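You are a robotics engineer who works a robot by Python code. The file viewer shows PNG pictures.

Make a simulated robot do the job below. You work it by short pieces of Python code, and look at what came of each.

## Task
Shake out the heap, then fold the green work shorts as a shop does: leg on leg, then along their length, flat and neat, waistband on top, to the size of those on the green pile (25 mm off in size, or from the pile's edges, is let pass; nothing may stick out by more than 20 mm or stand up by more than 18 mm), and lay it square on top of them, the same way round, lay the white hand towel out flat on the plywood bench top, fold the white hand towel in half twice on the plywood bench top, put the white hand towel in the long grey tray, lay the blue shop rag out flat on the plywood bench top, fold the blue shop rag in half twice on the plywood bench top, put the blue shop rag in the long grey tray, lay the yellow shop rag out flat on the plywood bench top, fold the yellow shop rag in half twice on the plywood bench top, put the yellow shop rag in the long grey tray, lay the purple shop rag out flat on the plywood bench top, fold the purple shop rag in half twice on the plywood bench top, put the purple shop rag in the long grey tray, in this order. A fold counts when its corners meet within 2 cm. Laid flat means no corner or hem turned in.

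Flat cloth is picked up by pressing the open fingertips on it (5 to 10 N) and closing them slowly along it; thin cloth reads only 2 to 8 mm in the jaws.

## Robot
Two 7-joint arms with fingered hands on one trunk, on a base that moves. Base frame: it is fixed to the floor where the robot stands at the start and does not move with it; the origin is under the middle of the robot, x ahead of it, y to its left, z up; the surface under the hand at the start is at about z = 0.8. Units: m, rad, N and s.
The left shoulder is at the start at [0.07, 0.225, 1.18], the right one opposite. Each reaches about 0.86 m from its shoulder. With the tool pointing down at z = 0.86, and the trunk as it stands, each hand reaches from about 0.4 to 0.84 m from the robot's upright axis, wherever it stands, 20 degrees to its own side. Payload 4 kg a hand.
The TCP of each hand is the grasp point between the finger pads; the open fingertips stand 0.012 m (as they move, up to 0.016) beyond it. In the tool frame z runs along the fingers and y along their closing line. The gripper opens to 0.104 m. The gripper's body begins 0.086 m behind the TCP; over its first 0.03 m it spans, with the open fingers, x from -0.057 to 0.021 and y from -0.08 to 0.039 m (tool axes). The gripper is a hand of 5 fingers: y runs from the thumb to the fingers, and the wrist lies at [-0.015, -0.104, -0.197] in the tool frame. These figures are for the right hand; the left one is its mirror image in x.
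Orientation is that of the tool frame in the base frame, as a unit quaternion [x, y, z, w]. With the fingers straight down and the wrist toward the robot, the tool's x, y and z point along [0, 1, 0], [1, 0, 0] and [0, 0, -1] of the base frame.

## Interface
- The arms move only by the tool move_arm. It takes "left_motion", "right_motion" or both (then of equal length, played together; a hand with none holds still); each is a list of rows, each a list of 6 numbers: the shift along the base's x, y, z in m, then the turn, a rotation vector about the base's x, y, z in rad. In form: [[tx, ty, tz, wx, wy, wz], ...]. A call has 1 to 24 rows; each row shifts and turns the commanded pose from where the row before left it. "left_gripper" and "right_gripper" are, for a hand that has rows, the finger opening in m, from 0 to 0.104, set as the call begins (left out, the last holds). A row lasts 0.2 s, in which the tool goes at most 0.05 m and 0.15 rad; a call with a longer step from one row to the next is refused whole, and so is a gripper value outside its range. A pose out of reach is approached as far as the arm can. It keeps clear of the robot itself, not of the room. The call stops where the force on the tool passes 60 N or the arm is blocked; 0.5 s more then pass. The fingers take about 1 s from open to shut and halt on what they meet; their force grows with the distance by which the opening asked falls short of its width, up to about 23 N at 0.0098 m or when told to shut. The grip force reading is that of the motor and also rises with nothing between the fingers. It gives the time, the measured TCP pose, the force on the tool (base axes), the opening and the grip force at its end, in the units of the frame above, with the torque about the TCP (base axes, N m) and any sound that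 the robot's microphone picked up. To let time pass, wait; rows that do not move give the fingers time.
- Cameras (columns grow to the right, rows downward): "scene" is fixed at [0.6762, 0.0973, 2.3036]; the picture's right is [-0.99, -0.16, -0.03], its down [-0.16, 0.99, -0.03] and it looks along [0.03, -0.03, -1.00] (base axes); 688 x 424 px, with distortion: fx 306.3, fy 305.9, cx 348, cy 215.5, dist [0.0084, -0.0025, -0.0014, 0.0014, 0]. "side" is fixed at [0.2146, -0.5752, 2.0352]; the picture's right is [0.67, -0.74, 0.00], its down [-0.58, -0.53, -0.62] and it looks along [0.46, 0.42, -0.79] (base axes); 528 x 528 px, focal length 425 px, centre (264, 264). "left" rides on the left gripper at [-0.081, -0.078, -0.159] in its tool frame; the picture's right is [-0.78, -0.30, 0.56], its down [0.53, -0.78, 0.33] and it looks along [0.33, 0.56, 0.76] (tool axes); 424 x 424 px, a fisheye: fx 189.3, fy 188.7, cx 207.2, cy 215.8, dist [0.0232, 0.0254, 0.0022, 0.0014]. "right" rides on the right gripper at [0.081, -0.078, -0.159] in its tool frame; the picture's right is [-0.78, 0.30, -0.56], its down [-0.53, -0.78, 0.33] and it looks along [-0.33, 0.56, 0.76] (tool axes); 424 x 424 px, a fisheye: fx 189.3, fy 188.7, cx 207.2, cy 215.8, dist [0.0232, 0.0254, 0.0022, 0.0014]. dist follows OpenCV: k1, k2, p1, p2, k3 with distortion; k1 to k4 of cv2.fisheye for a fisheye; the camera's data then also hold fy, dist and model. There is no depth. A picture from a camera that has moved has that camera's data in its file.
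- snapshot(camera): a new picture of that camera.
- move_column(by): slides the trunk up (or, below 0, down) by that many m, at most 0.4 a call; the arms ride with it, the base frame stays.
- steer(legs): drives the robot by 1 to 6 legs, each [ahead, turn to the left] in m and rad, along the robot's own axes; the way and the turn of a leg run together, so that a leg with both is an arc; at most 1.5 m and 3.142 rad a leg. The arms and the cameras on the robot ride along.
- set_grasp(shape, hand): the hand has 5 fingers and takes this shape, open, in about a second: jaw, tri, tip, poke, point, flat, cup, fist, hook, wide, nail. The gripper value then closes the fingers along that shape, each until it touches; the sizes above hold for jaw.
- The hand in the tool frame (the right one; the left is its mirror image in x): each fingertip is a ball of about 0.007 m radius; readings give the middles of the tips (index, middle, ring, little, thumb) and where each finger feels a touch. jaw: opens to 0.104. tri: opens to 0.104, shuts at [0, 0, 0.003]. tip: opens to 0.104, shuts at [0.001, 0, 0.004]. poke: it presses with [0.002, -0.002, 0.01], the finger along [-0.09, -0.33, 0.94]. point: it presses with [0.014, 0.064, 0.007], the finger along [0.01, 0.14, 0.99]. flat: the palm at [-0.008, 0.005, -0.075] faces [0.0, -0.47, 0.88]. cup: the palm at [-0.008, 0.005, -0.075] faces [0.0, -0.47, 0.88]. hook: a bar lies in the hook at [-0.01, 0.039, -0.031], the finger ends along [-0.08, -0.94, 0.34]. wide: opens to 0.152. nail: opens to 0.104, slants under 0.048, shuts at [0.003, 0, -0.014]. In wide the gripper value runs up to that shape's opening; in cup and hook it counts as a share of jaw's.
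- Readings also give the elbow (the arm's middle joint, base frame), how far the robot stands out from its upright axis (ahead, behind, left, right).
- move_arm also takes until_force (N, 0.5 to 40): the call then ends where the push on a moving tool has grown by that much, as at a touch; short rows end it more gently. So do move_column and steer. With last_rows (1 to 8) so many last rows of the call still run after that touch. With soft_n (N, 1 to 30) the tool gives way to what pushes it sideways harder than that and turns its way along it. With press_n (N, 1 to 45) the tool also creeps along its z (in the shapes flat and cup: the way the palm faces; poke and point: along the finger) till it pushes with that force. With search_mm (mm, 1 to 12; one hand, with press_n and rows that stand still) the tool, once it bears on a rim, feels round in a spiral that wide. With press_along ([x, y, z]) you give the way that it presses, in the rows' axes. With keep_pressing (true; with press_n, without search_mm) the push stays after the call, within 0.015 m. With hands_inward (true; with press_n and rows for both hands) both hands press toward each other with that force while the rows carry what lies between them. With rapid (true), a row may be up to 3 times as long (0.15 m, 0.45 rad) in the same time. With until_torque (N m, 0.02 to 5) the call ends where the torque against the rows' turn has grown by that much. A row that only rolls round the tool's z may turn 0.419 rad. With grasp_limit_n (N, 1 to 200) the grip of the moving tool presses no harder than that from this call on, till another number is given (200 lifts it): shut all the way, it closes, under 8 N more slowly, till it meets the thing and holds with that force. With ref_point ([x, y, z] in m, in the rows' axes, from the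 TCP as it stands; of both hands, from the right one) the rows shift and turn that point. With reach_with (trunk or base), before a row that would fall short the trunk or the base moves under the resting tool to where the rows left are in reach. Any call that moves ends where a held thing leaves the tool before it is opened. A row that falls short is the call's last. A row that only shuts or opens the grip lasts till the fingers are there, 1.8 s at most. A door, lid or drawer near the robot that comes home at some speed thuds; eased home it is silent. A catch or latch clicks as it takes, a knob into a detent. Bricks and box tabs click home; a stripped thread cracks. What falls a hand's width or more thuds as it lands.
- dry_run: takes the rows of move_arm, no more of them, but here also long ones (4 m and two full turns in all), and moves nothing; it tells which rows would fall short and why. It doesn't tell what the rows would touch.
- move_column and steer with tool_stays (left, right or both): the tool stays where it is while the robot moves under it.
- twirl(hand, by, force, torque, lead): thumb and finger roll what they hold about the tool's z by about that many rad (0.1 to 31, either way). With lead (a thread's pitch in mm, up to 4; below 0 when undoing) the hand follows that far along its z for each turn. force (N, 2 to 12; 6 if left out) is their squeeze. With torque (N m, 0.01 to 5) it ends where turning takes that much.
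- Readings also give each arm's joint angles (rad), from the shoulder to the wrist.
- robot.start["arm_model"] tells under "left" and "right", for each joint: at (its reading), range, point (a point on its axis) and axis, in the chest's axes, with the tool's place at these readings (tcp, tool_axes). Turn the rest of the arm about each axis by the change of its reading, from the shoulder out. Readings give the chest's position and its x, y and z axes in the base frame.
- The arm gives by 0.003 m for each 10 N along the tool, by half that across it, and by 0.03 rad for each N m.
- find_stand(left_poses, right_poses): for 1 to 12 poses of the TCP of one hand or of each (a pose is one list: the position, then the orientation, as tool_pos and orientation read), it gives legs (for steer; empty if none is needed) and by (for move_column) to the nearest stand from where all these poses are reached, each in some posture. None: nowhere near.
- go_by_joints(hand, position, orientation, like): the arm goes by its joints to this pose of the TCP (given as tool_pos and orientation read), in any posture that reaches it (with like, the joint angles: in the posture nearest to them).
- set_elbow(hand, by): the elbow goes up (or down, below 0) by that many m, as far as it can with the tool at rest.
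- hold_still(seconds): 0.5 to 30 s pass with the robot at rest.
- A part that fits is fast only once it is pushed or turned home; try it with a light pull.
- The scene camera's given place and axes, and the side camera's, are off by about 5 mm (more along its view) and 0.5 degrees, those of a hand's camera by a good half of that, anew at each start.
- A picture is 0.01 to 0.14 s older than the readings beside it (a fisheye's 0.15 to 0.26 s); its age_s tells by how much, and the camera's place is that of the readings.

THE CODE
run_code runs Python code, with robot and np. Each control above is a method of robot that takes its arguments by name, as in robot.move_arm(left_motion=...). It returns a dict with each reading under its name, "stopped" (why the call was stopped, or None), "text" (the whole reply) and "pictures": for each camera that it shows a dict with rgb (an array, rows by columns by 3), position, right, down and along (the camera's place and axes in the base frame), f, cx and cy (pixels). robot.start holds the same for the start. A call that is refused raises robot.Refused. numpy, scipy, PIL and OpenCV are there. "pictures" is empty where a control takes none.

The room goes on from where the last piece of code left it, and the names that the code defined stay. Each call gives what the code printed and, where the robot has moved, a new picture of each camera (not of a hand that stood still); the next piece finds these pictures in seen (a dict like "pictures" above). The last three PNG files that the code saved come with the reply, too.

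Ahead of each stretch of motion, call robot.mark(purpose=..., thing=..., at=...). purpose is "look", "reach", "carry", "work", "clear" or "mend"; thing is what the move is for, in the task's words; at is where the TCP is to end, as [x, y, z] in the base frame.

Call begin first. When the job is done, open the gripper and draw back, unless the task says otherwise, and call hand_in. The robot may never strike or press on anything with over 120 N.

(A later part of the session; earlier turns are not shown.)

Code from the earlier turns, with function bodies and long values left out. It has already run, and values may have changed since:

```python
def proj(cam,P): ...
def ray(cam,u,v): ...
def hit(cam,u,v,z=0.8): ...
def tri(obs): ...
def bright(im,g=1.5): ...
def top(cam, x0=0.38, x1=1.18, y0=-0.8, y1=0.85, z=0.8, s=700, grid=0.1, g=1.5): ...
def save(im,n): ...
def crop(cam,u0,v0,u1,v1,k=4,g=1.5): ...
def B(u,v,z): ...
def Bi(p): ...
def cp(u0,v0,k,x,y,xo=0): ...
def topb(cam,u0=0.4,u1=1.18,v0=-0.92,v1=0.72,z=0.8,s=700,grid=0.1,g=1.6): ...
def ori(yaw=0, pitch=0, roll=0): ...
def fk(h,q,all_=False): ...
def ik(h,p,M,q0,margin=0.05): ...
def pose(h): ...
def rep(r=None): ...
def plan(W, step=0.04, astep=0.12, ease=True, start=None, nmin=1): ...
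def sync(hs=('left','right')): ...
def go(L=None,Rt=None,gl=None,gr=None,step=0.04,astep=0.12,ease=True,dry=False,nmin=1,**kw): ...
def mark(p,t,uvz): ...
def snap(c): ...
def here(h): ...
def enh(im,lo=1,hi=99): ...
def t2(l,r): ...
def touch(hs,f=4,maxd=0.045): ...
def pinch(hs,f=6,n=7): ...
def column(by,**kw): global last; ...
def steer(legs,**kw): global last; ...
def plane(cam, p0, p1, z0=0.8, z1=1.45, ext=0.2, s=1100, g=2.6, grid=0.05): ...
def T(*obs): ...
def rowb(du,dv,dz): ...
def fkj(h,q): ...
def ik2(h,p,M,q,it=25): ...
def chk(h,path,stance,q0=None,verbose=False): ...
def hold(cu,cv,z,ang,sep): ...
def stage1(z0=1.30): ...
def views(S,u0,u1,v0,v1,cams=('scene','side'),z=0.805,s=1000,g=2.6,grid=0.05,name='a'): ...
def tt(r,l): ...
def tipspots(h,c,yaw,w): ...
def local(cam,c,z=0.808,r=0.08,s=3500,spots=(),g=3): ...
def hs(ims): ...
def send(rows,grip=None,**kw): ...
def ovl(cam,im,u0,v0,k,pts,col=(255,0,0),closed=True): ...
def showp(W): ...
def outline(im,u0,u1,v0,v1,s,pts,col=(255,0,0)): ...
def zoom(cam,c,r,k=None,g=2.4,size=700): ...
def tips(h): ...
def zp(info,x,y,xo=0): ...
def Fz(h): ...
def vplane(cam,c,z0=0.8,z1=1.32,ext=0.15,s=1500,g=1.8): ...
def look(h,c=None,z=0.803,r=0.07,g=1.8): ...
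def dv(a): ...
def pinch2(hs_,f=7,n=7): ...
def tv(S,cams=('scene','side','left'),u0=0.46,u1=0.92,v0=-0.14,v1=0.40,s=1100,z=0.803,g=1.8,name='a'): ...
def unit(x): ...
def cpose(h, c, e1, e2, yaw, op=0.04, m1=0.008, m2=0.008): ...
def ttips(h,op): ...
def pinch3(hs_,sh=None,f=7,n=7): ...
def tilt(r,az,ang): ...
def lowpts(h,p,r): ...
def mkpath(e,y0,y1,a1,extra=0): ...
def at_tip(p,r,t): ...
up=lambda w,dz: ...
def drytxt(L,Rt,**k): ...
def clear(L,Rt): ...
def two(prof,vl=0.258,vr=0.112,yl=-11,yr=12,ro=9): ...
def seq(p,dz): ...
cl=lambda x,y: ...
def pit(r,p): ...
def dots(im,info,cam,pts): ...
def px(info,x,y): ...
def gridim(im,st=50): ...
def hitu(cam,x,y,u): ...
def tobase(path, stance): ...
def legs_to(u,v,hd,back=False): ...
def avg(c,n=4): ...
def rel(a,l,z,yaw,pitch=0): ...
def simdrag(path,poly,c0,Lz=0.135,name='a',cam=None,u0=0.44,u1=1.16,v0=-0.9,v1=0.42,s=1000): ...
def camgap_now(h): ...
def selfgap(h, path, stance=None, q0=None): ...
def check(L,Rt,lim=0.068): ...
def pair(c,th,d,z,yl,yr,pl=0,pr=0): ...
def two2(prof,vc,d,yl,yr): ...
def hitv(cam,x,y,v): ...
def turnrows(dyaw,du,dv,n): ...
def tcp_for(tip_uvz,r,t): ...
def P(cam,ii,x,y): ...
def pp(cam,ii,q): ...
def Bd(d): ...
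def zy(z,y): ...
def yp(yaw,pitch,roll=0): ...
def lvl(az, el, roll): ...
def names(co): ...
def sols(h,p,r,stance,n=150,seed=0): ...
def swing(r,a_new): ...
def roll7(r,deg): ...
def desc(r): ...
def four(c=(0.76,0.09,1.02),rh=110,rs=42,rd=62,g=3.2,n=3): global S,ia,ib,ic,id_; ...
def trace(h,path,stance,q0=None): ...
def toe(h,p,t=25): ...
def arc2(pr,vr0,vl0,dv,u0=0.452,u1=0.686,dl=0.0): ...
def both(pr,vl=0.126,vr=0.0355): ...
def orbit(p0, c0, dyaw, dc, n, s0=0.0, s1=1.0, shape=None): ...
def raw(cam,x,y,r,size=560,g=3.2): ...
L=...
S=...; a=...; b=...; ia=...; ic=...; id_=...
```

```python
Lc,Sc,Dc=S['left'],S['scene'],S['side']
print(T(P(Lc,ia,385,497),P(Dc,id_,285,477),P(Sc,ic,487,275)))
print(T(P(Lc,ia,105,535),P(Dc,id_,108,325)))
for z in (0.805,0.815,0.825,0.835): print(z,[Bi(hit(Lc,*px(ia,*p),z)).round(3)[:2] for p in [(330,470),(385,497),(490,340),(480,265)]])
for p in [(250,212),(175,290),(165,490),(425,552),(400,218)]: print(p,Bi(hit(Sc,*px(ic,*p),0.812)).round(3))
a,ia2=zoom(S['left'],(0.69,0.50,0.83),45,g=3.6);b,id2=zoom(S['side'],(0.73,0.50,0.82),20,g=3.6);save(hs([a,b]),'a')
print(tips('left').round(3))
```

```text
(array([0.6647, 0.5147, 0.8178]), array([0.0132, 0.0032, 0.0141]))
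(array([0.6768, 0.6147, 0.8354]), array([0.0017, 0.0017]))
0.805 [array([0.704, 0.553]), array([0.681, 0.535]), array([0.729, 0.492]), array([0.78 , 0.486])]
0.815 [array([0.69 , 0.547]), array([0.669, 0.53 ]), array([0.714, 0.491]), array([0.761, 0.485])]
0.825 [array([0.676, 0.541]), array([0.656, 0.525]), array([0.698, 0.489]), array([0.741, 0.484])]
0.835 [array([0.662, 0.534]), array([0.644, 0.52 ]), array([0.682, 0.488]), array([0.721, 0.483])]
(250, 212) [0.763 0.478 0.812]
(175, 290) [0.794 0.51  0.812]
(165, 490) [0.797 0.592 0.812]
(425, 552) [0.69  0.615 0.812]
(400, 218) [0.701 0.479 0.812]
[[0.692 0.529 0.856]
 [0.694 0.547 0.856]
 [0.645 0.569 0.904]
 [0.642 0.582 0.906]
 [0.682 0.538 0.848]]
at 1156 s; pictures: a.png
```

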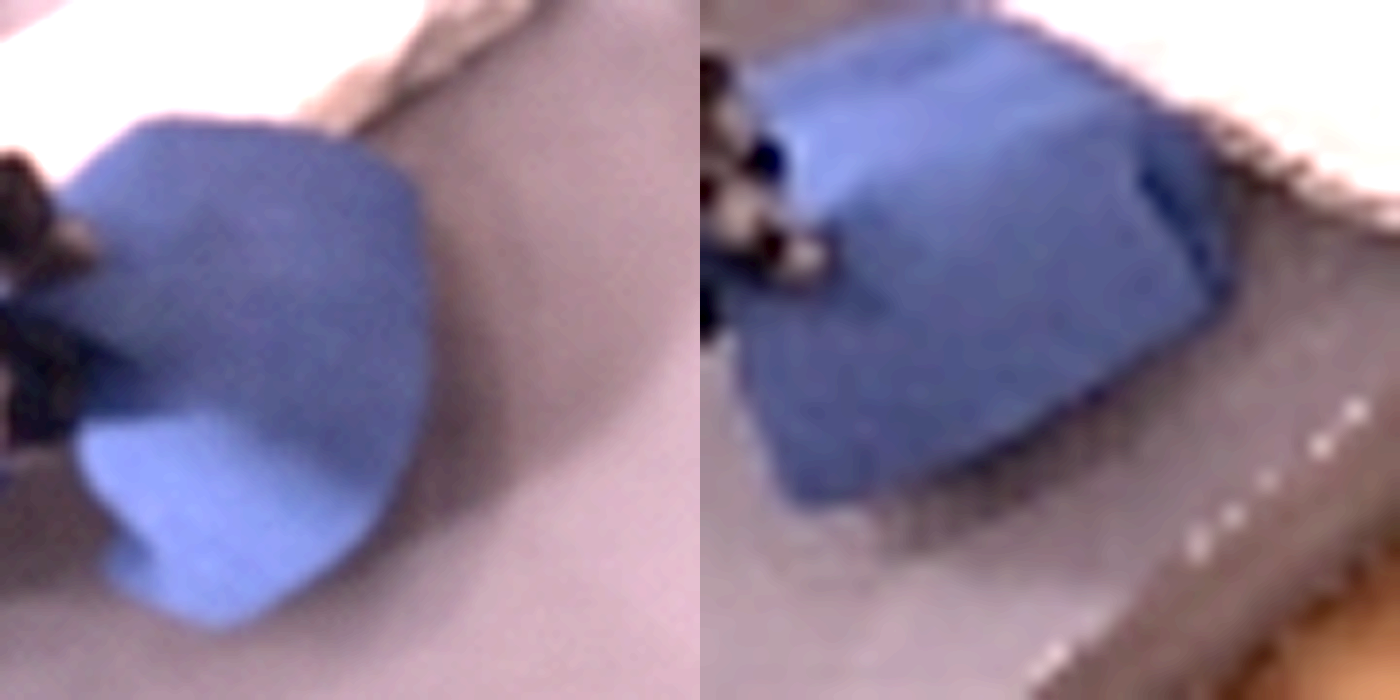

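```python
L=[((0.70,0.54,0.90),toe('left',30,5)),((0.67,0.54,0.965),toe('left',12,5)),((0.59,0.54,0.975),toe('left',0,5)),((0.545,0.54,0.965),toe('left',-8,5))]
L2=[((0.545,0.54,0.925),toe('left',-12,5)),((0.575,0.54,0.905),toe('left',-22,5)),((0.61,0.54,0.875),toe('left',-35,5)),((0.635,0.54,0.835),toe('left',-45,5)),((0.68,0.54,0.86),toe('left',-40,5))]
print(chk('left',L+L2,(0.095,0.072,0,1.245),verbose=True))
check(L+L2,None)
```

```text
left [0.7  0.54 0.9 ] e0.000/0.000 x0.50 m1.03 [ 0.14  1.05 -0.31  1.49  1.03 -0.23  0.11] el [0.21 0.58 1.08] wr [0.51 0.57 1.02]
    left [0.67 0.54 0.96] e0.000/0.000 x0.47 m0.88 [ 0.28  1.2  -0.29  1.63  1.14 -0.75  0.21] el [0.22 0.6  1.13] wr [0.53 0.57 1.13]
    left [0.59 0.54 0.98] e0.000/0.000 x0.43 m0.71 [ 0.01  1.52 -0.2   1.8   1.36 -0.76  0.33] el [0.18 0.63 1.22] wr [0.49 0.57 1.17]
    left [0.55 0.54 0.96] e0.000/0.000 x0.42 m0.66 [-0.09  1.75 -0.3   1.85  1.56 -0.65  0.34] el [0.19 0.62 1.3 ] wr [0.47 0.57 1.17]
    left [0.55 0.54 0.92] e0.000/0.000 x0.43 m0.73 [-0.08  1.39 -0.1   1.78  1.33 -1.    0.27] el [0.18 0.62 1.18] wr [0.48 0.57 1.14]
    left [0.57 0.54 0.9 ] e0.000/0.000 x0.49 m0.65 [ 0.41  1.13 -0.38  1.53  1.2  -1.35  0.16] el [0.24 0.59 1.12] wr [0.55 0.57 1.13]
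    left [0.61 0.54 0.88] e0.000/0.000 x0.57 m0.45 [ 0.76  0.88 -0.59  1.1   1.09 -1.56  0.02] el [0.33 0.54 1.1 ] wr [0.64 0.57 1.09]
    left [0.64 0.54 0.84] e0.000/0.000 x0.63 m0.42 [ 1.04  0.61 -0.74  0.46  0.97 -1.54 -0.22] el [0.41 0.47 1.12] wr [0.7  0.57 1.05]
    left [0.68 0.54 0.86] e0.004/0.004 x0.64 m0.09 [ 1.23  0.48 -0.77  0.12  0.95 -1.41 -0.36] el [0.45 0.44 1.16] wr [0.72 0.57 1.08]
e0.000/0.000 x0.50 m1.03 | e0.000/0.000 x0.47 m0.88 | e0.000/0.000 x0.43 m0.71 | e0.000/0.000 x0.42 m0.66 | e0.000/0.000 x0.43 m0.73 | e0.000/0.000 x0.49 m0.65 | e0.000/0.000 x0.57 m0.45 | e0.000/0.000 x0.63 m0.42 | e0.004/0.004 x0.64 m0.09
every row is in reach | left cam/forearm [0.107, 0.107, 0.107, 0.107, 0.107, 0.107, 0.107, 0.104, 0.102] | hands 0.498
at 1156 s; pictures: scene, side
```

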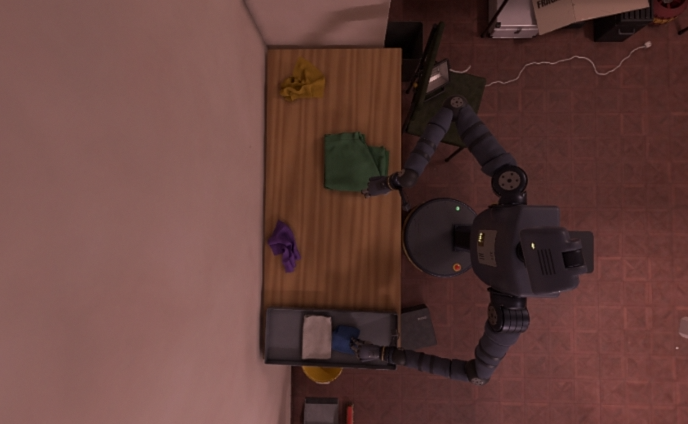

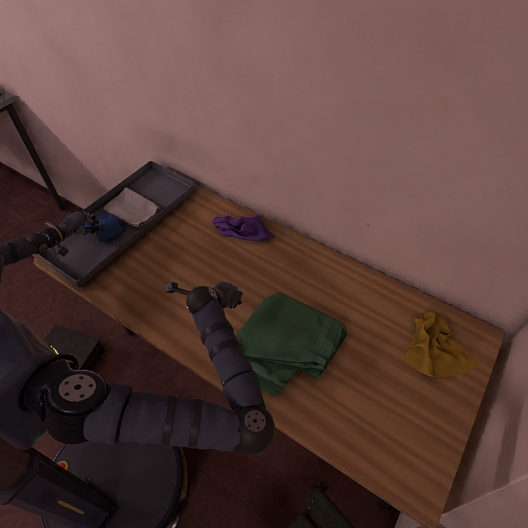

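```python
mark('mend','blue shop rag',L[-1][0])
go(L,None,step=0.03,astep=0.11);rep()
S={k:avg(k,4) for k in ('scene','side','left')}
a,ia=zoom(S['left'],(0.54,0.53,0.90),90,g=3.0);b,id_=zoom(S['side'],(0.55,0.53,0.89),38,g=3.0);save(hs([a,b]),'a')
a,ic=zoom(S['scene'],(0.55,0.53,0.88),30,g=3.0);save(a,'b')
```

```text
t 1158.3 stopped None base [0.0829, 0.0853, 0.146] chest z 1.2411
  left uvz [0.5467 0.5392 0.9655] yaw 0 z [-0.13 -0.08 -0.99] F [0.4, -0.3, -0.1] w 0.0001 g 8.0 q [-0.02  1.79 -0.38  1.88  1.57 -0.61  0.36] el [0.19 0.62 1.3 ]
  right uvz [ 0.5994 -0.1402  1.0004] yaw 10 z [ 0. -0. -1.] F [0.1, 1.1, 0.4] w 0.054 g 0.1 q [ 1.2   1.07 -1.29  2.16  0.88 -1.23  0.95] el [ 0.33 -0.44  1.18]
at 1159 s; pictures: scene, left, side, a.png, b.png
```

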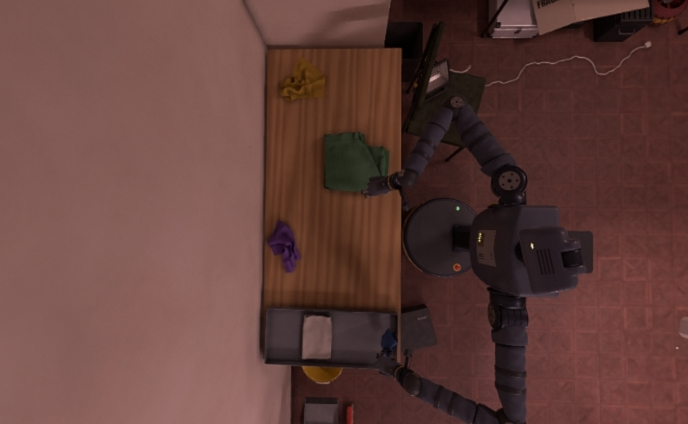

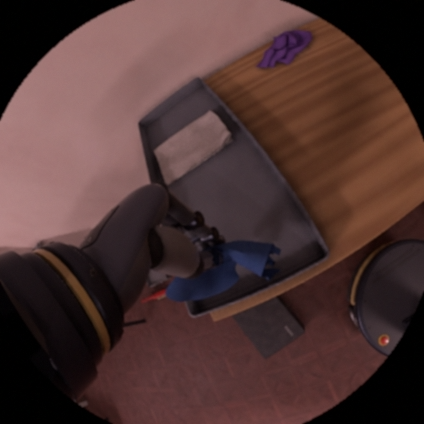

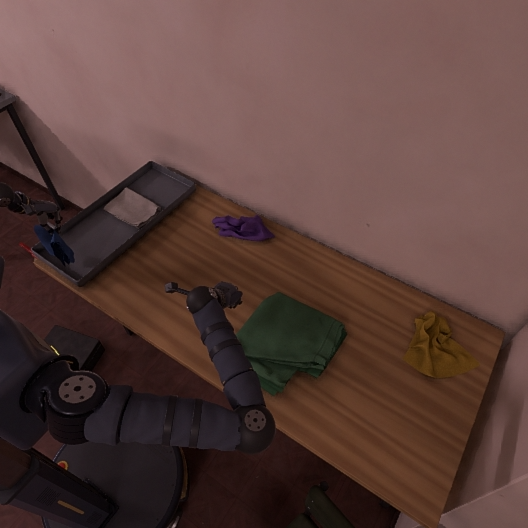

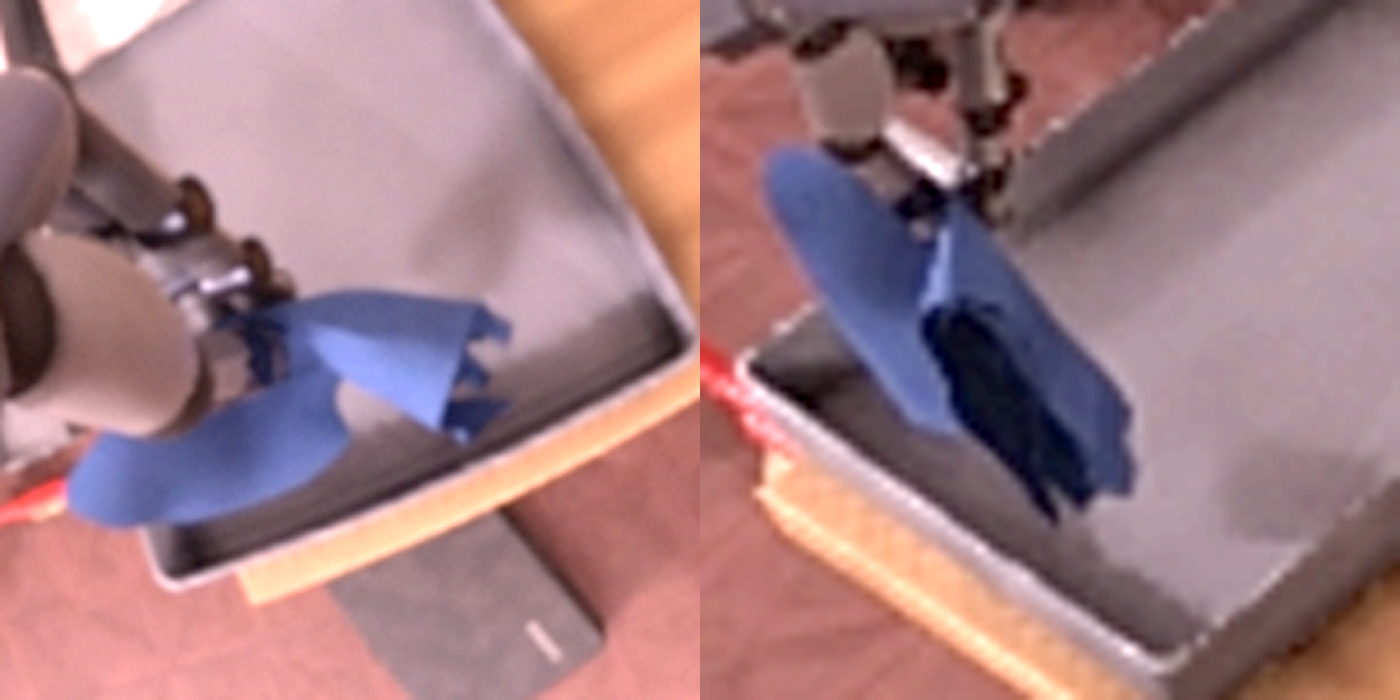

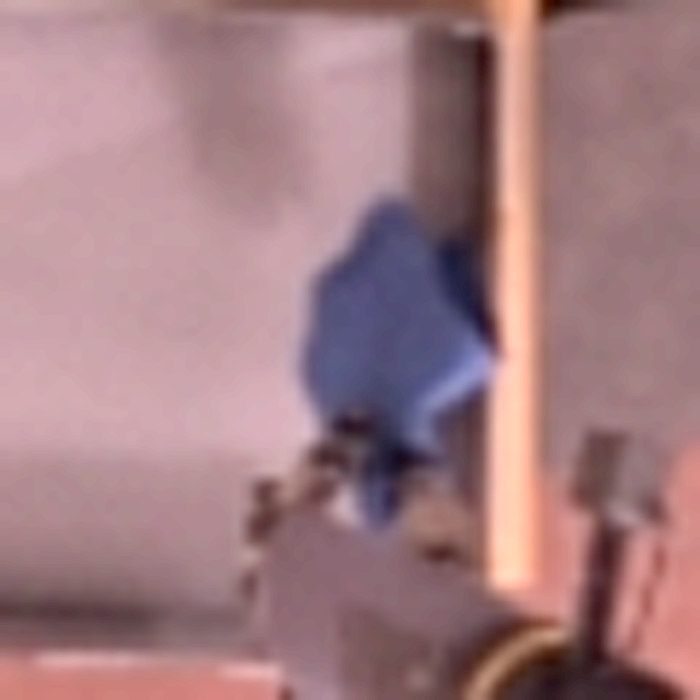

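```python
Lc,Sc,Dc=S['left'],S['scene'],S['side']
for a_,b_ in [((465,440),(355,522)),((505,403),(385,505)),((485,378),(385,505)),((510,332),(430,492)),((350,440),(240,437)),((442,430),(225,310)),((75,500),(68,170))]:
    print(a_,T(P(Lc,ia,*a_),P(Dc,id_,*b_)))
print(T(P(Lc,ia,170,583),P(Dc,id_,40,370)),T(P(Lc,ia,695,350),P(Dc,id_,472,668)))
```

```text
(465, 440) (array([0.5053, 0.5151, 0.839 ]), array([0.0068, 0.0068]))
(505, 403) (array([0.5105, 0.4929, 0.8591]), array([0.0068, 0.0068]))
(485, 378) (array([0.5179, 0.4978, 0.8519]), array([0.0015, 0.0015]))
(510, 332) (array([0.5286, 0.4809, 0.86  ]), array([0.002, 0.002]))
(350, 440) (array([0.5113, 0.5546, 0.8672]), array([0.0059, 0.0059]))
(442, 430) (array([0.5022, 0.4987, 0.9792]), array([0.0032, 0.0032]))
(75, 500) (array([0.517 , 0.5914, 0.9871]), array([0.0021, 0.0021]))
(array([0.4895, 0.6585, 0.8563]), array([0.0023, 0.0023])) (array([0.4881, 0.421 , 0.8382]), array([0.0013, 0.0013]))
at 1159 s; pictures: none, as the robot has not moved
```

```python
L2=[((0.553,0.54,0.94),toe('left',-12,5)),((0.57,0.54,0.918),toe('left',-20,5)),((0.592,0.54,0.893),toe('left',-30,5)),((0.612,0.54,0.864),toe('left',-38,5))]
mark('carry','blue shop rag',(0.632,0.54,0.835))
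go(L2,None,step=0.016,astep=0.08);rep()
S={k:avg(k,4) for k in ('scene','side','left')}
a,ia=zoom(S['left'],(0.57,0.54,0.83),90,g=3.0);b,id_=zoom(S['side'],(0.57,0.54,0.83),35,g=3.0);save(hs([a,b]),'a')
a,ic=zoom(S['scene'],(0.57,0.54,0.83),30,g=3.0);save(a,'b')
```

```text
t 1161.4 stopped None base [0.0829, 0.0853, 0.146] chest z 1.2435
  left uvz [0.6133 0.5391 0.8638] yaw 0 z [-0.61 -0.09 -0.79] F [-0.3, 0.0, -0.3] w 0.0001 g 7.8 q [ 0.77  0.84 -0.58  1.03  1.05 -1.59 -0.01] el [0.34 0.54 1.09]
  right uvz [ 0.6008 -0.1407  0.9996] yaw 10 z [ 0. -0. -1.] F [0.5, -0.2, 0.2] w 0.054 g 0.0 q [ 1.19  1.07 -1.29  2.16  0.88 -1.22  0.96] el [ 0.33 -0.44  1.18]
at 1162 s; pictures: scene, left, side, a.png, b.png
```

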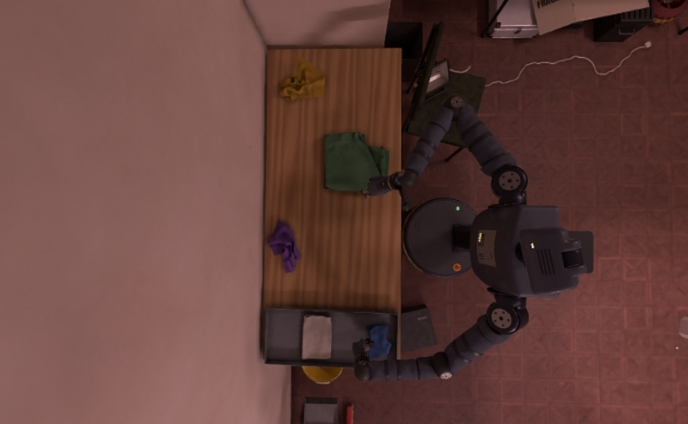

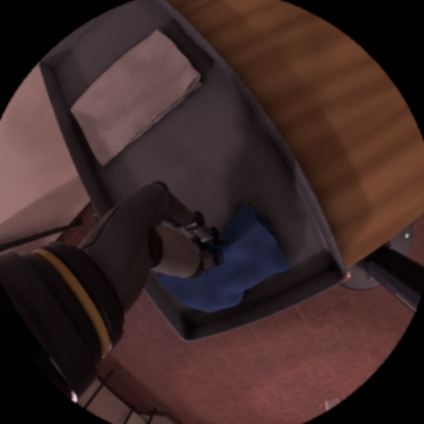

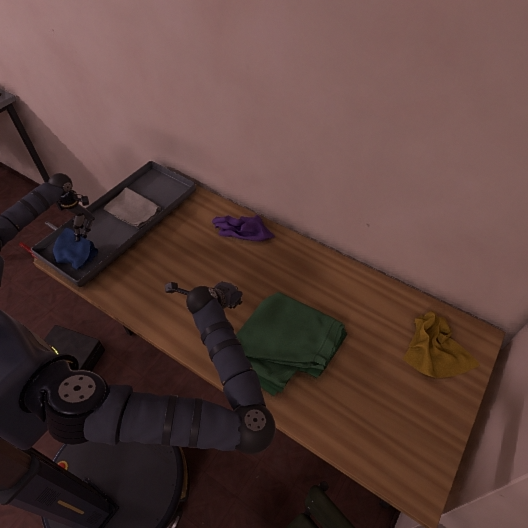

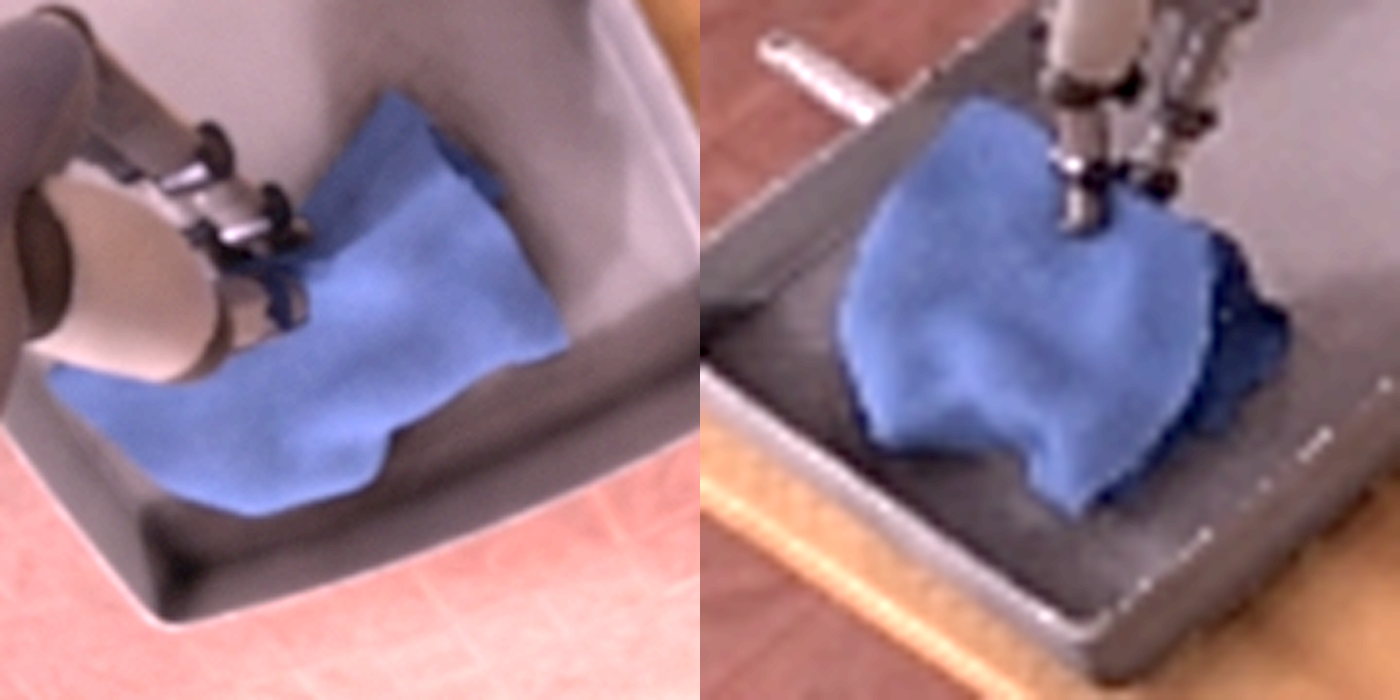

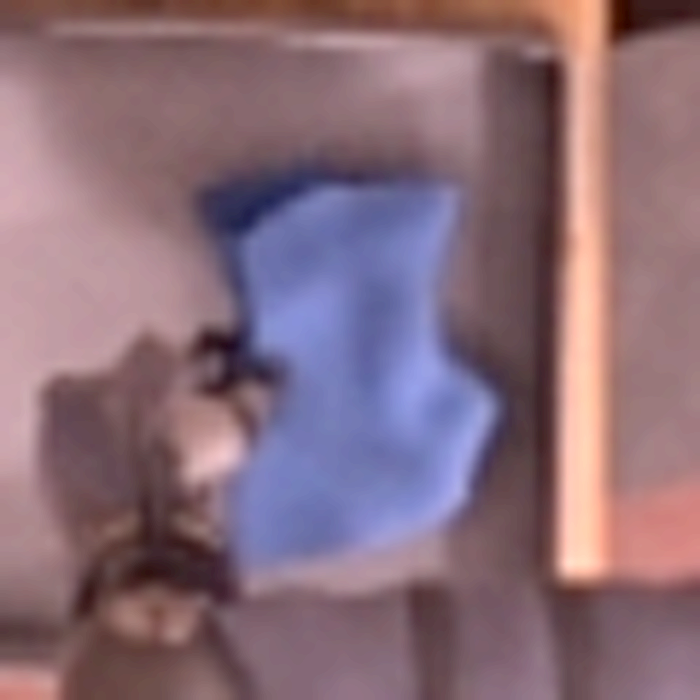

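```python
mark('mend','blue shop rag',(0.675,0.54,0.915))
steer([[0.12,0]],tool_stays='left');rep()
L=[((0.618,0.54,0.895),toe('left',-30,5)),((0.63,0.54,0.92),toe('left',-25,5)),((0.655,0.54,0.923),toe('left',-25,5)),((0.685,0.54,0.918),toe('left',-28,5))]
L3=[((0.72,0.54,0.895),toe('left',-33,5)),((0.75,0.54,0.865),toe('left',-38,5)),((0.77,0.54,0.835),toe('left',-42,5)),((0.80,0.54,0.87),toe('left',-35,5))]
print(chk('left',L+L3,(0.215,0.072,0,1.245)))
if check(L,None):
    go(L,None,step=0.02,astep=0.08);rep()
S={k:avg(k,4) for k in ('scene','side','left')}
a,ia=zoom(S['left'],(0.65,0.54,0.85),90,g=3.0);b,id_=zoom(S['side'],(0.65,0.54,0.85),35,g=3.0);save(hs([a,b]),'a')
a,ic=zoom(S['scene'],(0.65,0.54,0.83),30,g=3.0);save(a,'b')
```

```text
base uv [0.215 0.07 ] heading -0.3 None
t 1164.9 stopped None base [0.2023, 0.1014, 0.145] chest z 1.2428
  left uvz [0.6131 0.5394 0.8638] yaw 0 z [-0.61 -0.09 -0.79] F [0.4, 0.5, 0.2] w 0.0001 g 7.9 q [ 0.26  1.19 -0.39  1.57  1.27 -1.46  0.2 ] el [0.34 0.6  1.12]
  right uvz [ 0.7205 -0.1413  1.0006] yaw 10 z [ 0. -0. -1.] F [0.3, -0.3, 0.2] w 0.054 g 0.2 q [ 1.19  1.07 -1.29  2.16  0.88 -1.22  0.95] el [ 0.45 -0.43  1.19]
e0.000/0.000 x0.46 m0.68 | e0.000/0.000 x0.44 m0.76 | e0.000/0.000 x0.46 m0.64 | e0.000/0.000 x0.50 m0.51 | e0.000/0.000 x0.55 m0.44 | e0.000/0.000 x0.60 m0.44 | e0.000/0.000 x0.63 m0.37 | e0.000/0.000 x0.63 m0.51
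every row is in reach | left cam/forearm [0.107, 0.107, 0.107, 0.107] | hands 0.501
t 1166.7 stopped None base [0.2022, 0.1014, 0.145] chest z 1.2428
  left uvz [0.6848 0.5403 0.9191] yaw 0 z [-0.46 -0.09 -0.88] F [0.0, 0.1, -0.7] w 0.0001 g 7.5 q [ 0.46  1.13 -0.38  1.51  1.22 -1.49  0.17] el [0.38 0.59 1.12]
  right uvz [ 0.7199 -0.1411  1.0006] yaw 10 z [ 0. -0. -1.] F [-1.1, 0.1, -0.6] w 0.054 g 0.0 q [ 1.19  1.07 -1.29  2.16  0.88 -1.22  0.95] el [ 0.45 -0.43  1.19]
at 1167 s; pictures: scene, right, left, side, a.png, b.png
```

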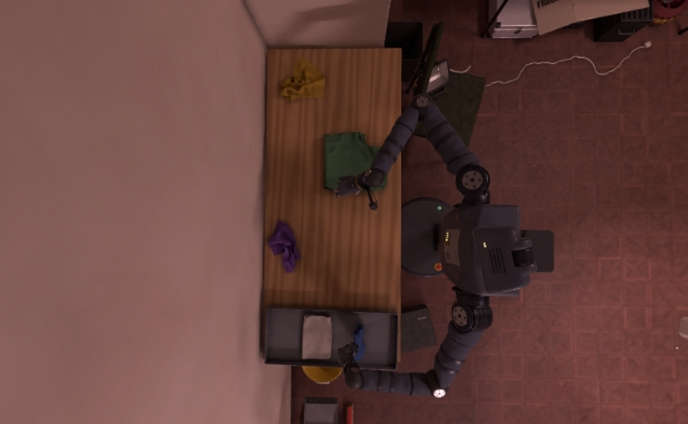

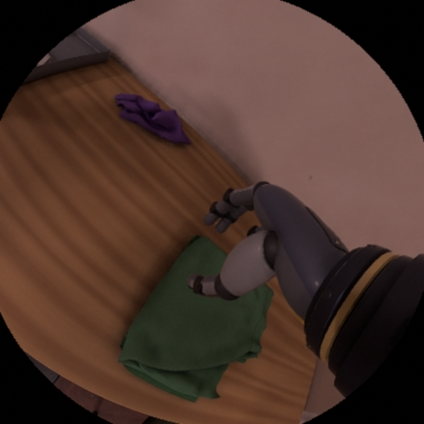

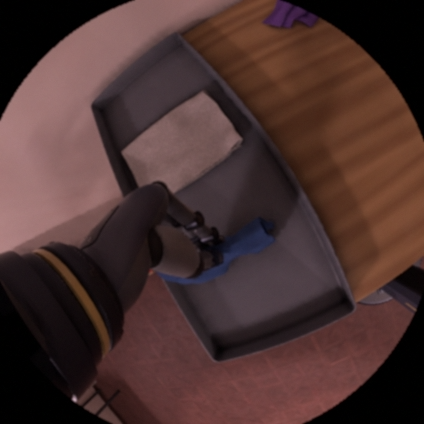

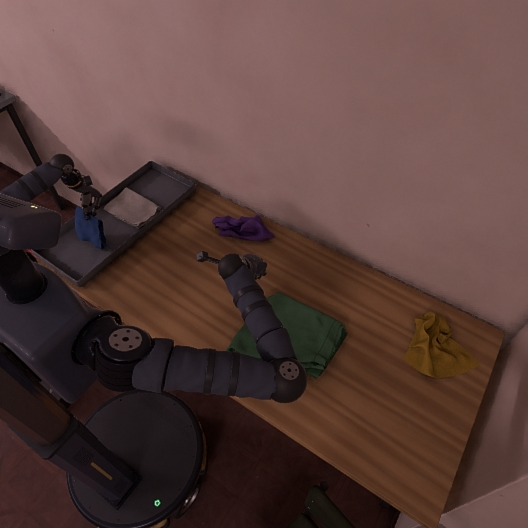

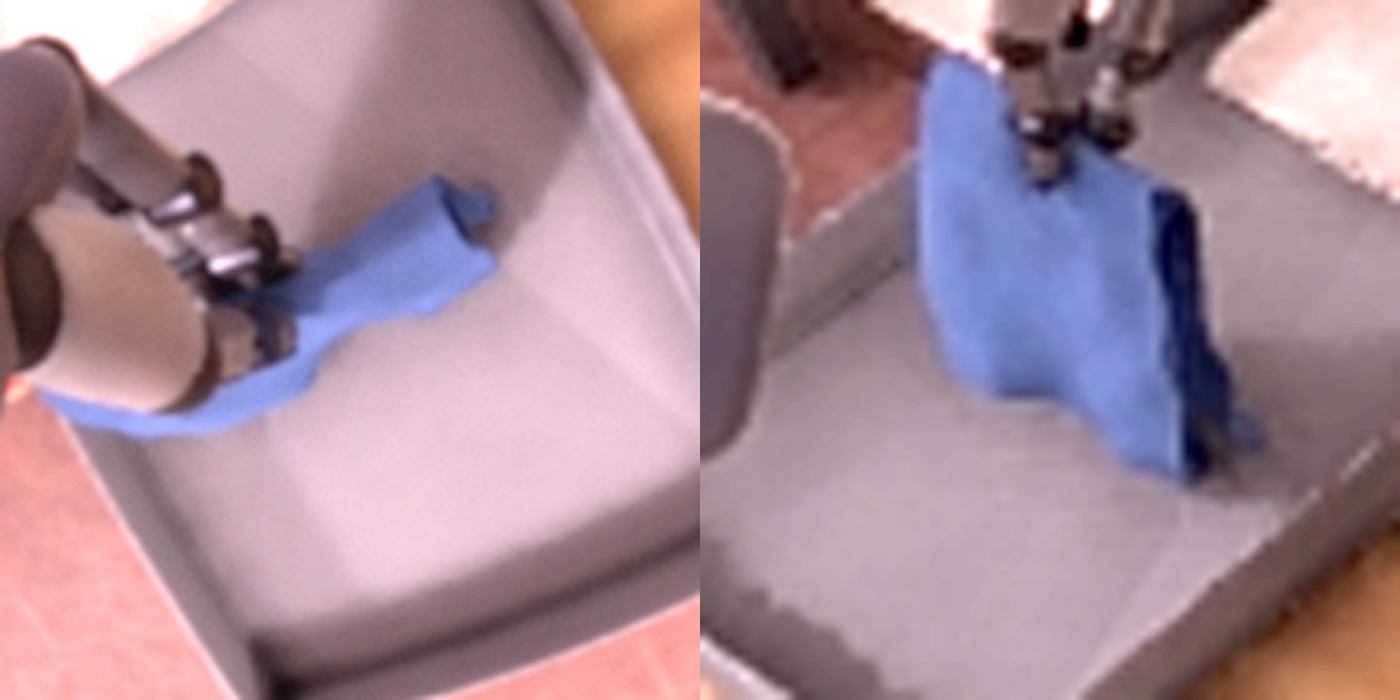

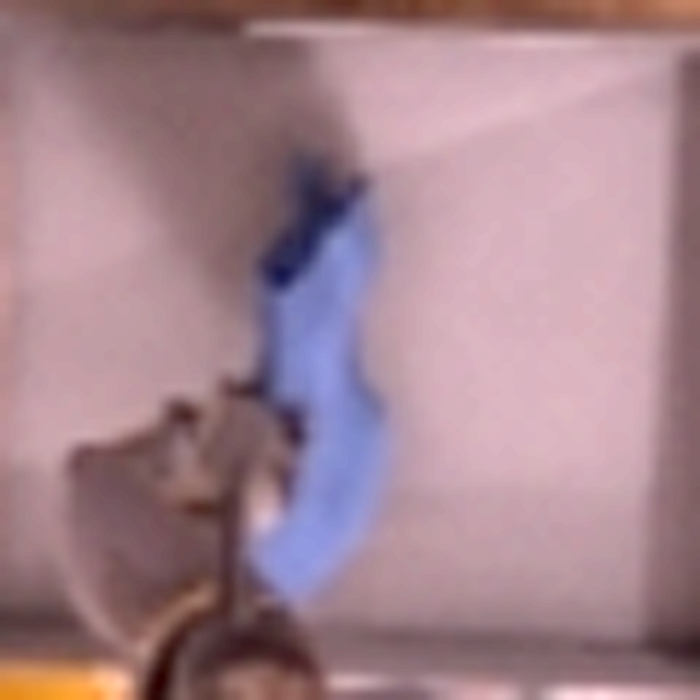

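```python
S={k:avg(k,8) for k in ('scene','side','left','right')}
a,ia=zoom(S['left'],(0.665,0.48,0.82),30,g=3.4);b,id_=zoom(S['side'],(0.665,0.49,0.83),17,g=3.4);save(hs([a,b]),'a')
a,ic=zoom(S['scene'],(0.665,0.49,0.81),14,g=3.4);save(a,'b')
```

```text
at 1167 s; pictures: a.png, b.png
```

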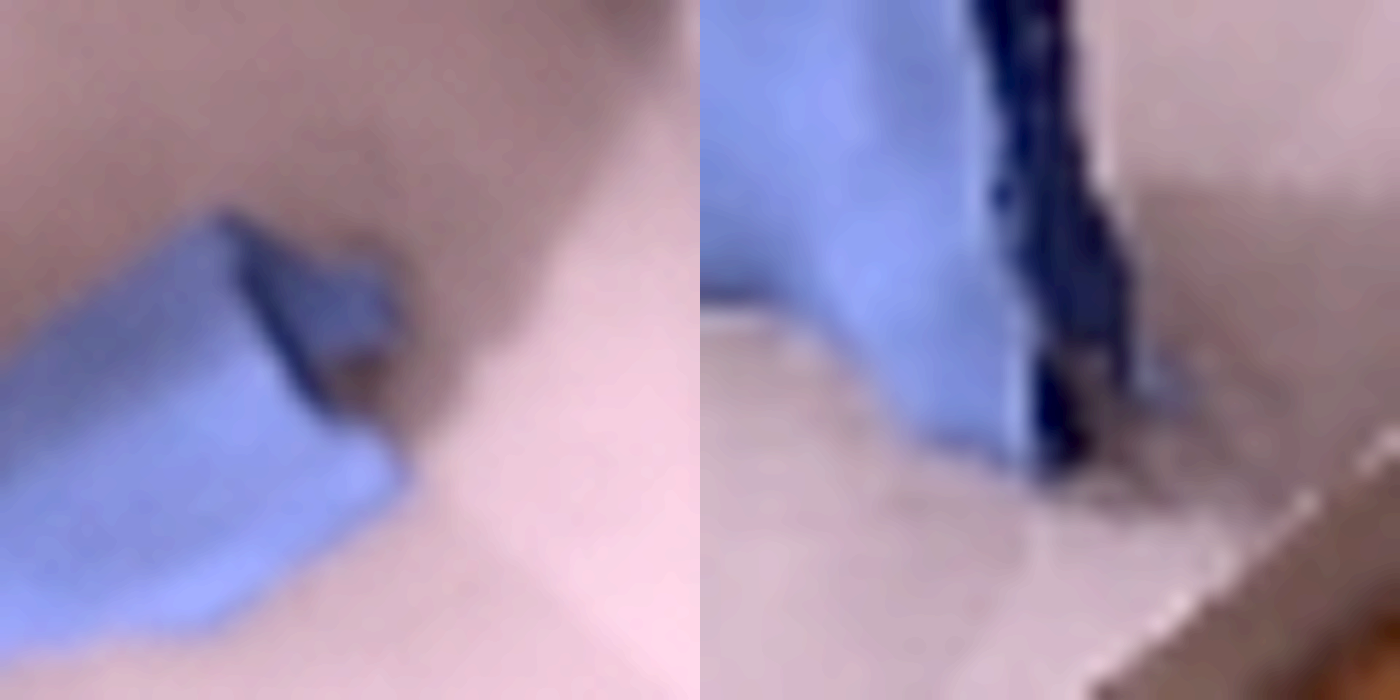

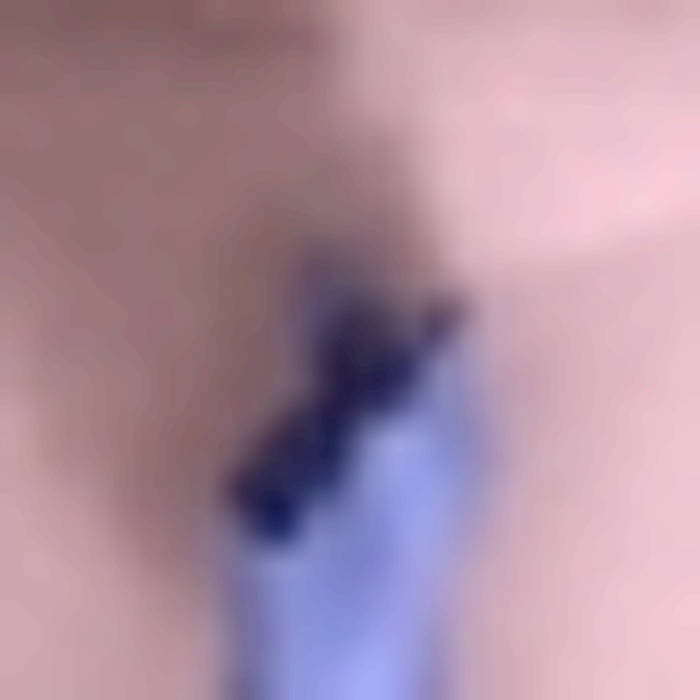

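```python
L=[((0.675,0.54,0.945),toe('left',-28,5)),((0.62,0.54,0.952),toe('left',-30,5)),((0.575,0.54,0.945),toe('left',-32,5))]
L2=[((0.61,0.54,0.934),toe('left',-34,5)),((0.66,0.54,0.923),toe('left',-36,5)),((0.705,0.54,0.908),toe('left',-38,5))]
print(chk('left',L+L2,(0.215,0.072,0,1.245)))
if check(L+L2,None):
    mark('mend','blue shop rag',L2[-1][0])
    go(L,None,step=0.025,astep=0.08)
    go(L2,None,step=0.02,astep=0.08);rep()
S={k:avg(k,6) for k in ('scene','side','left')}
a,ia=zoom(S['left'],(0.66,0.52,0.84),70,g=3.0);b,id_=zoom(S['side'],(0.66,0.53,0.85),28,g=3.0);save(hs([a,b]),'a')
a,ic=zoom(S['scene'],(0.66,0.53,0.83),22,g=3.0);save(a,'b')
```

```text
e0.000/0.000 x0.48 m0.47 | e0.000/0.000 x0.45 m0.60 | e0.000/0.000 x0.42 m0.67 | e0.000/0.000 x0.45 m0.49 | e0.000/0.000 x0.50 m0.37 | e0.000/0.000 x0.55 m0.34
every row is in reach | left cam/forearm [0.107, 0.107, 0.107, 0.107, 0.107, 0.107] | hands 0.499
t 1171.3 stopped None base [0.2022, 0.1014, 0.145] chest z 1.2432
  left uvz [0.7045 0.5384 0.9082] yaw -0 z [-0.61 -0.09 -0.78] F [0.4, -0.2, -0.5] w 0.0001 g 8.3 q [ 0.7   0.94 -0.48  1.25  1.09 -1.7   0.07] el [0.43 0.55 1.1 ]
  right uvz [ 0.72   -0.1412  1.0005] yaw 10 z [ 0. -0. -1.] F [1.0, 0.1, -0.5] w 0.054 g 0.1 q [ 1.2   1.07 -1.29  2.16  0.87 -1.22  0.96] el [ 0.45 -0.43  1.19]
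at 1171 s; pictures: scene, left, side, a.png, b.png
```

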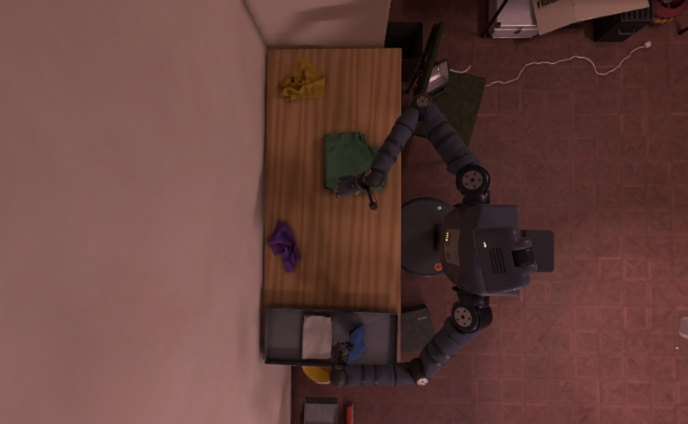

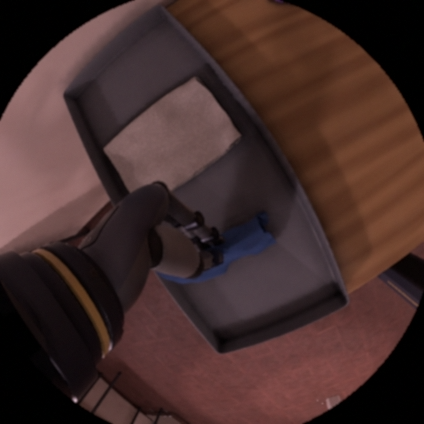

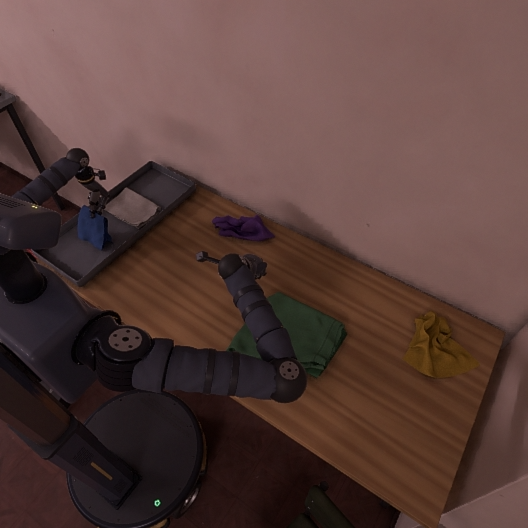

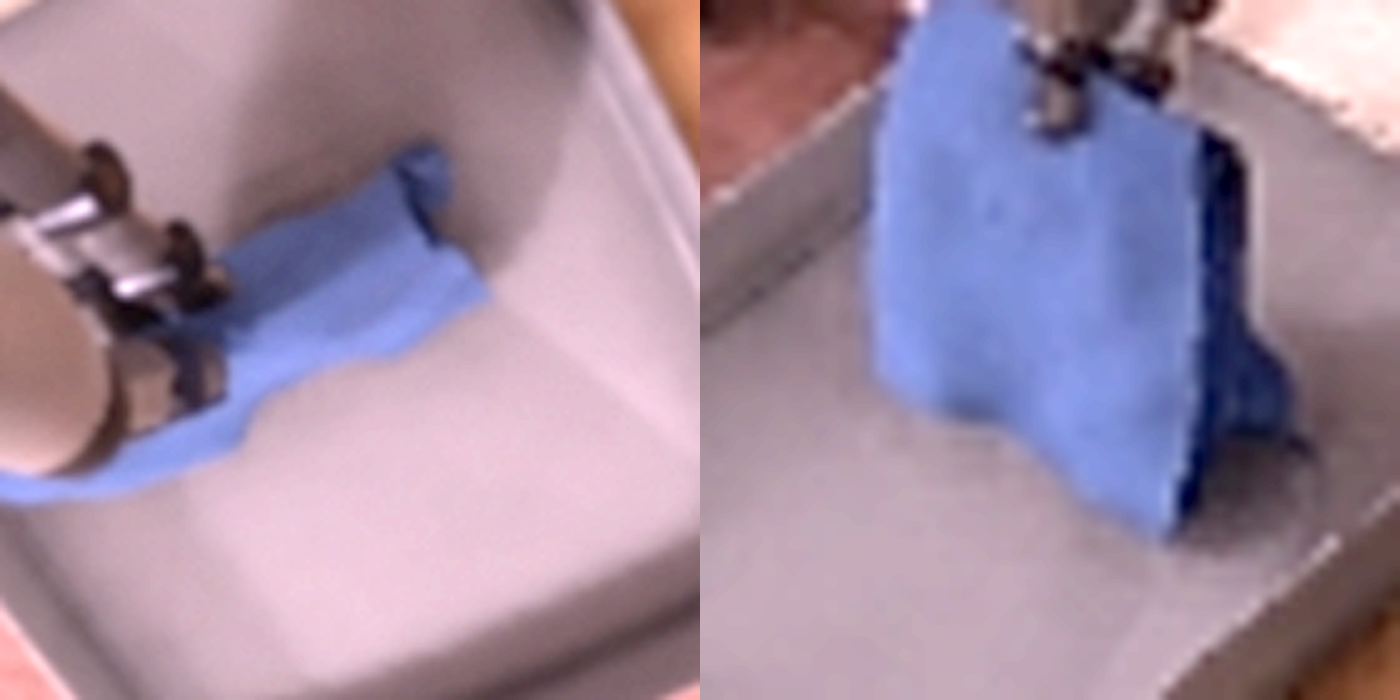

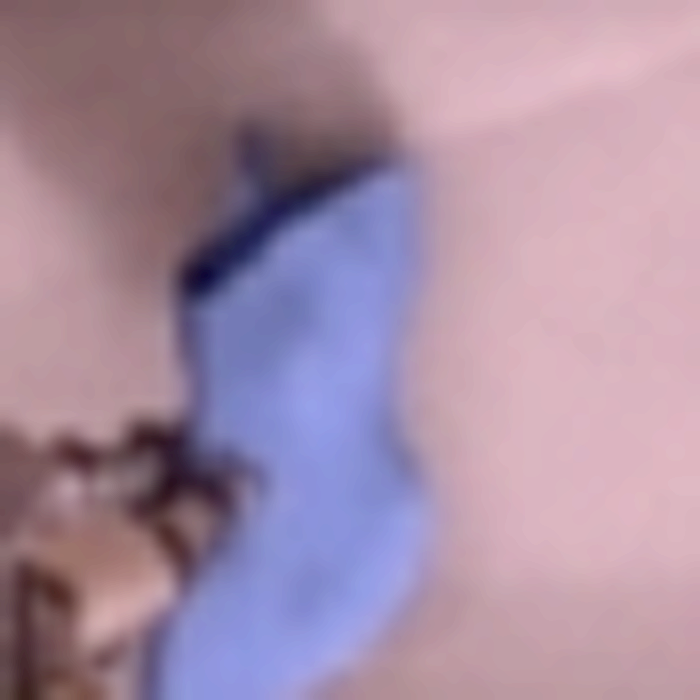

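```python
L=[((0.69,0.54,0.955),toe('left',-30,5)),((0.60,0.54,0.985),toe('left',-25,5)),((0.50,0.54,0.985),toe('left',-25,5)),((0.455,0.54,0.96),toe('left',-28,5)),((0.455,0.54,0.925),toe('left',-33,5))]
L2=[((0.49,0.54,0.90),toe('left',-38,5)),((0.535,0.54,0.878),toe('left',-42,5)),((0.58,0.54,0.862),toe('left',-45,5))]
L3=[((0.63,0.54,0.845),toe('left',-45,5)),((0.70,0.54,0.838),toe('left',-45,5)),((0.77,0.54,0.836),toe('left',-42,5))]
print(chk('left',L+L2+L3,(0.215,0.072,0,1.245),verbose=True));check(L+L2+L3,None)
```

```text
left [0.69 0.54 0.96] e0.000/0.000 x0.50 m0.37 [ 0.6   1.08 -0.4   1.48  1.2  -1.64  0.16] el [0.39 0.58 1.12] wr [0.7  0.57 1.18]
    left [0.6  0.54 0.98] e0.000/0.000 x0.41 m0.64 [ 0.09  1.78 -0.38  1.88  1.71 -1.01  0.27] el [0.3  0.62 1.31] wr [0.59 0.57 1.21]
    left [0.5  0.54 0.98] e0.000/0.000 x0.34 m0.38 [ 0.34  2.12 -0.91  2.13  1.87 -0.67  0.14] el [0.24 0.59 1.4 ] wr [0.49 0.57 1.21]
    left [0.46 0.54 0.96] e0.000/0.000 x0.33 m0.32 [ 0.36  2.14 -1.07  2.19  1.82 -0.6   0.13] el [0.24 0.58 1.4 ] wr [0.45 0.57 1.18]
    left [0.46 0.54 0.92] e0.000/0.000 x0.35 m0.39 [ 0.25  2.02 -1.    2.12  1.72 -0.66  0.22] el [0.26 0.6  1.37] wr [0.47 0.57 1.15]
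    left [0.49 0.54 0.9 ] e0.000/0.000 x0.39 m0.55 [ 0.16  1.81 -0.8   1.97  1.65 -0.9   0.28] el [0.29 0.62 1.31] wr [0.53 0.57 1.12]
    left [0.54 0.54 0.88] e0.000/0.000 x0.44 m0.74 [ 0.18  1.5  -0.6   1.77  1.51 -1.24  0.28] el [0.31 0.63 1.21] wr [0.59 0.57 1.09]
    left [0.58 0.54 0.86] e0.000/0.000 x0.48 m0.50 [ 0.35  1.23 -0.57  1.56  1.34 -1.51  0.21] el [0.34 0.6  1.14] wr [0.64 0.57 1.07]
    left [0.63 0.54 0.84] e0.000/0.000 x0.53 m0.44 [ 0.55  1.06 -0.65  1.33  1.24 -1.57  0.13] el [0.39 0.58 1.11] wr [0.69 0.57 1.06]
    left [0.7  0.54 0.84] e0.000/0.000 x0.59 m0.42 [ 0.81  0.85 -0.76  0.96  1.14 -1.59 -0.01] el [0.46 0.54 1.1 ] wr [0.76 0.57 1.05]
    left [0.77 0.54 0.84] e0.000/0.000 x0.63 m0.38 [ 1.07  0.6  -0.83  0.41  1.06 -1.47 -0.23] el [0.54 0.47 1.12] wr [0.82 0.57 1.05]
e0.000/0.000 x0.50 m0.37 | e0.000/0.000 x0.41 m0.64 | e0.000/0.000 x0.34 m0.38 | e0.000/0.000 x0.33 m0.32 | e0.000/0.000 x0.35 m0.39 | e0.000/0.000 x0.39 m0.55 | e0.000/0.000 x0.44 m0.74 | e0.000/0.000 x0.48 m0.50 | e0.000/0.000 x0.53 m0.44 | e0.000/0.000 x0.59 m0.42 | e0.000/0.000 x0.63 m0.38
every row is in reach | left cam/forearm [0.107, 0.107, 0.107, 0.107, 0.107, 0.107, 0.107, 0.107, 0.107, 0.106, 0.104] | hands 0.499
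at 1171 s; pictures: scene, side
```

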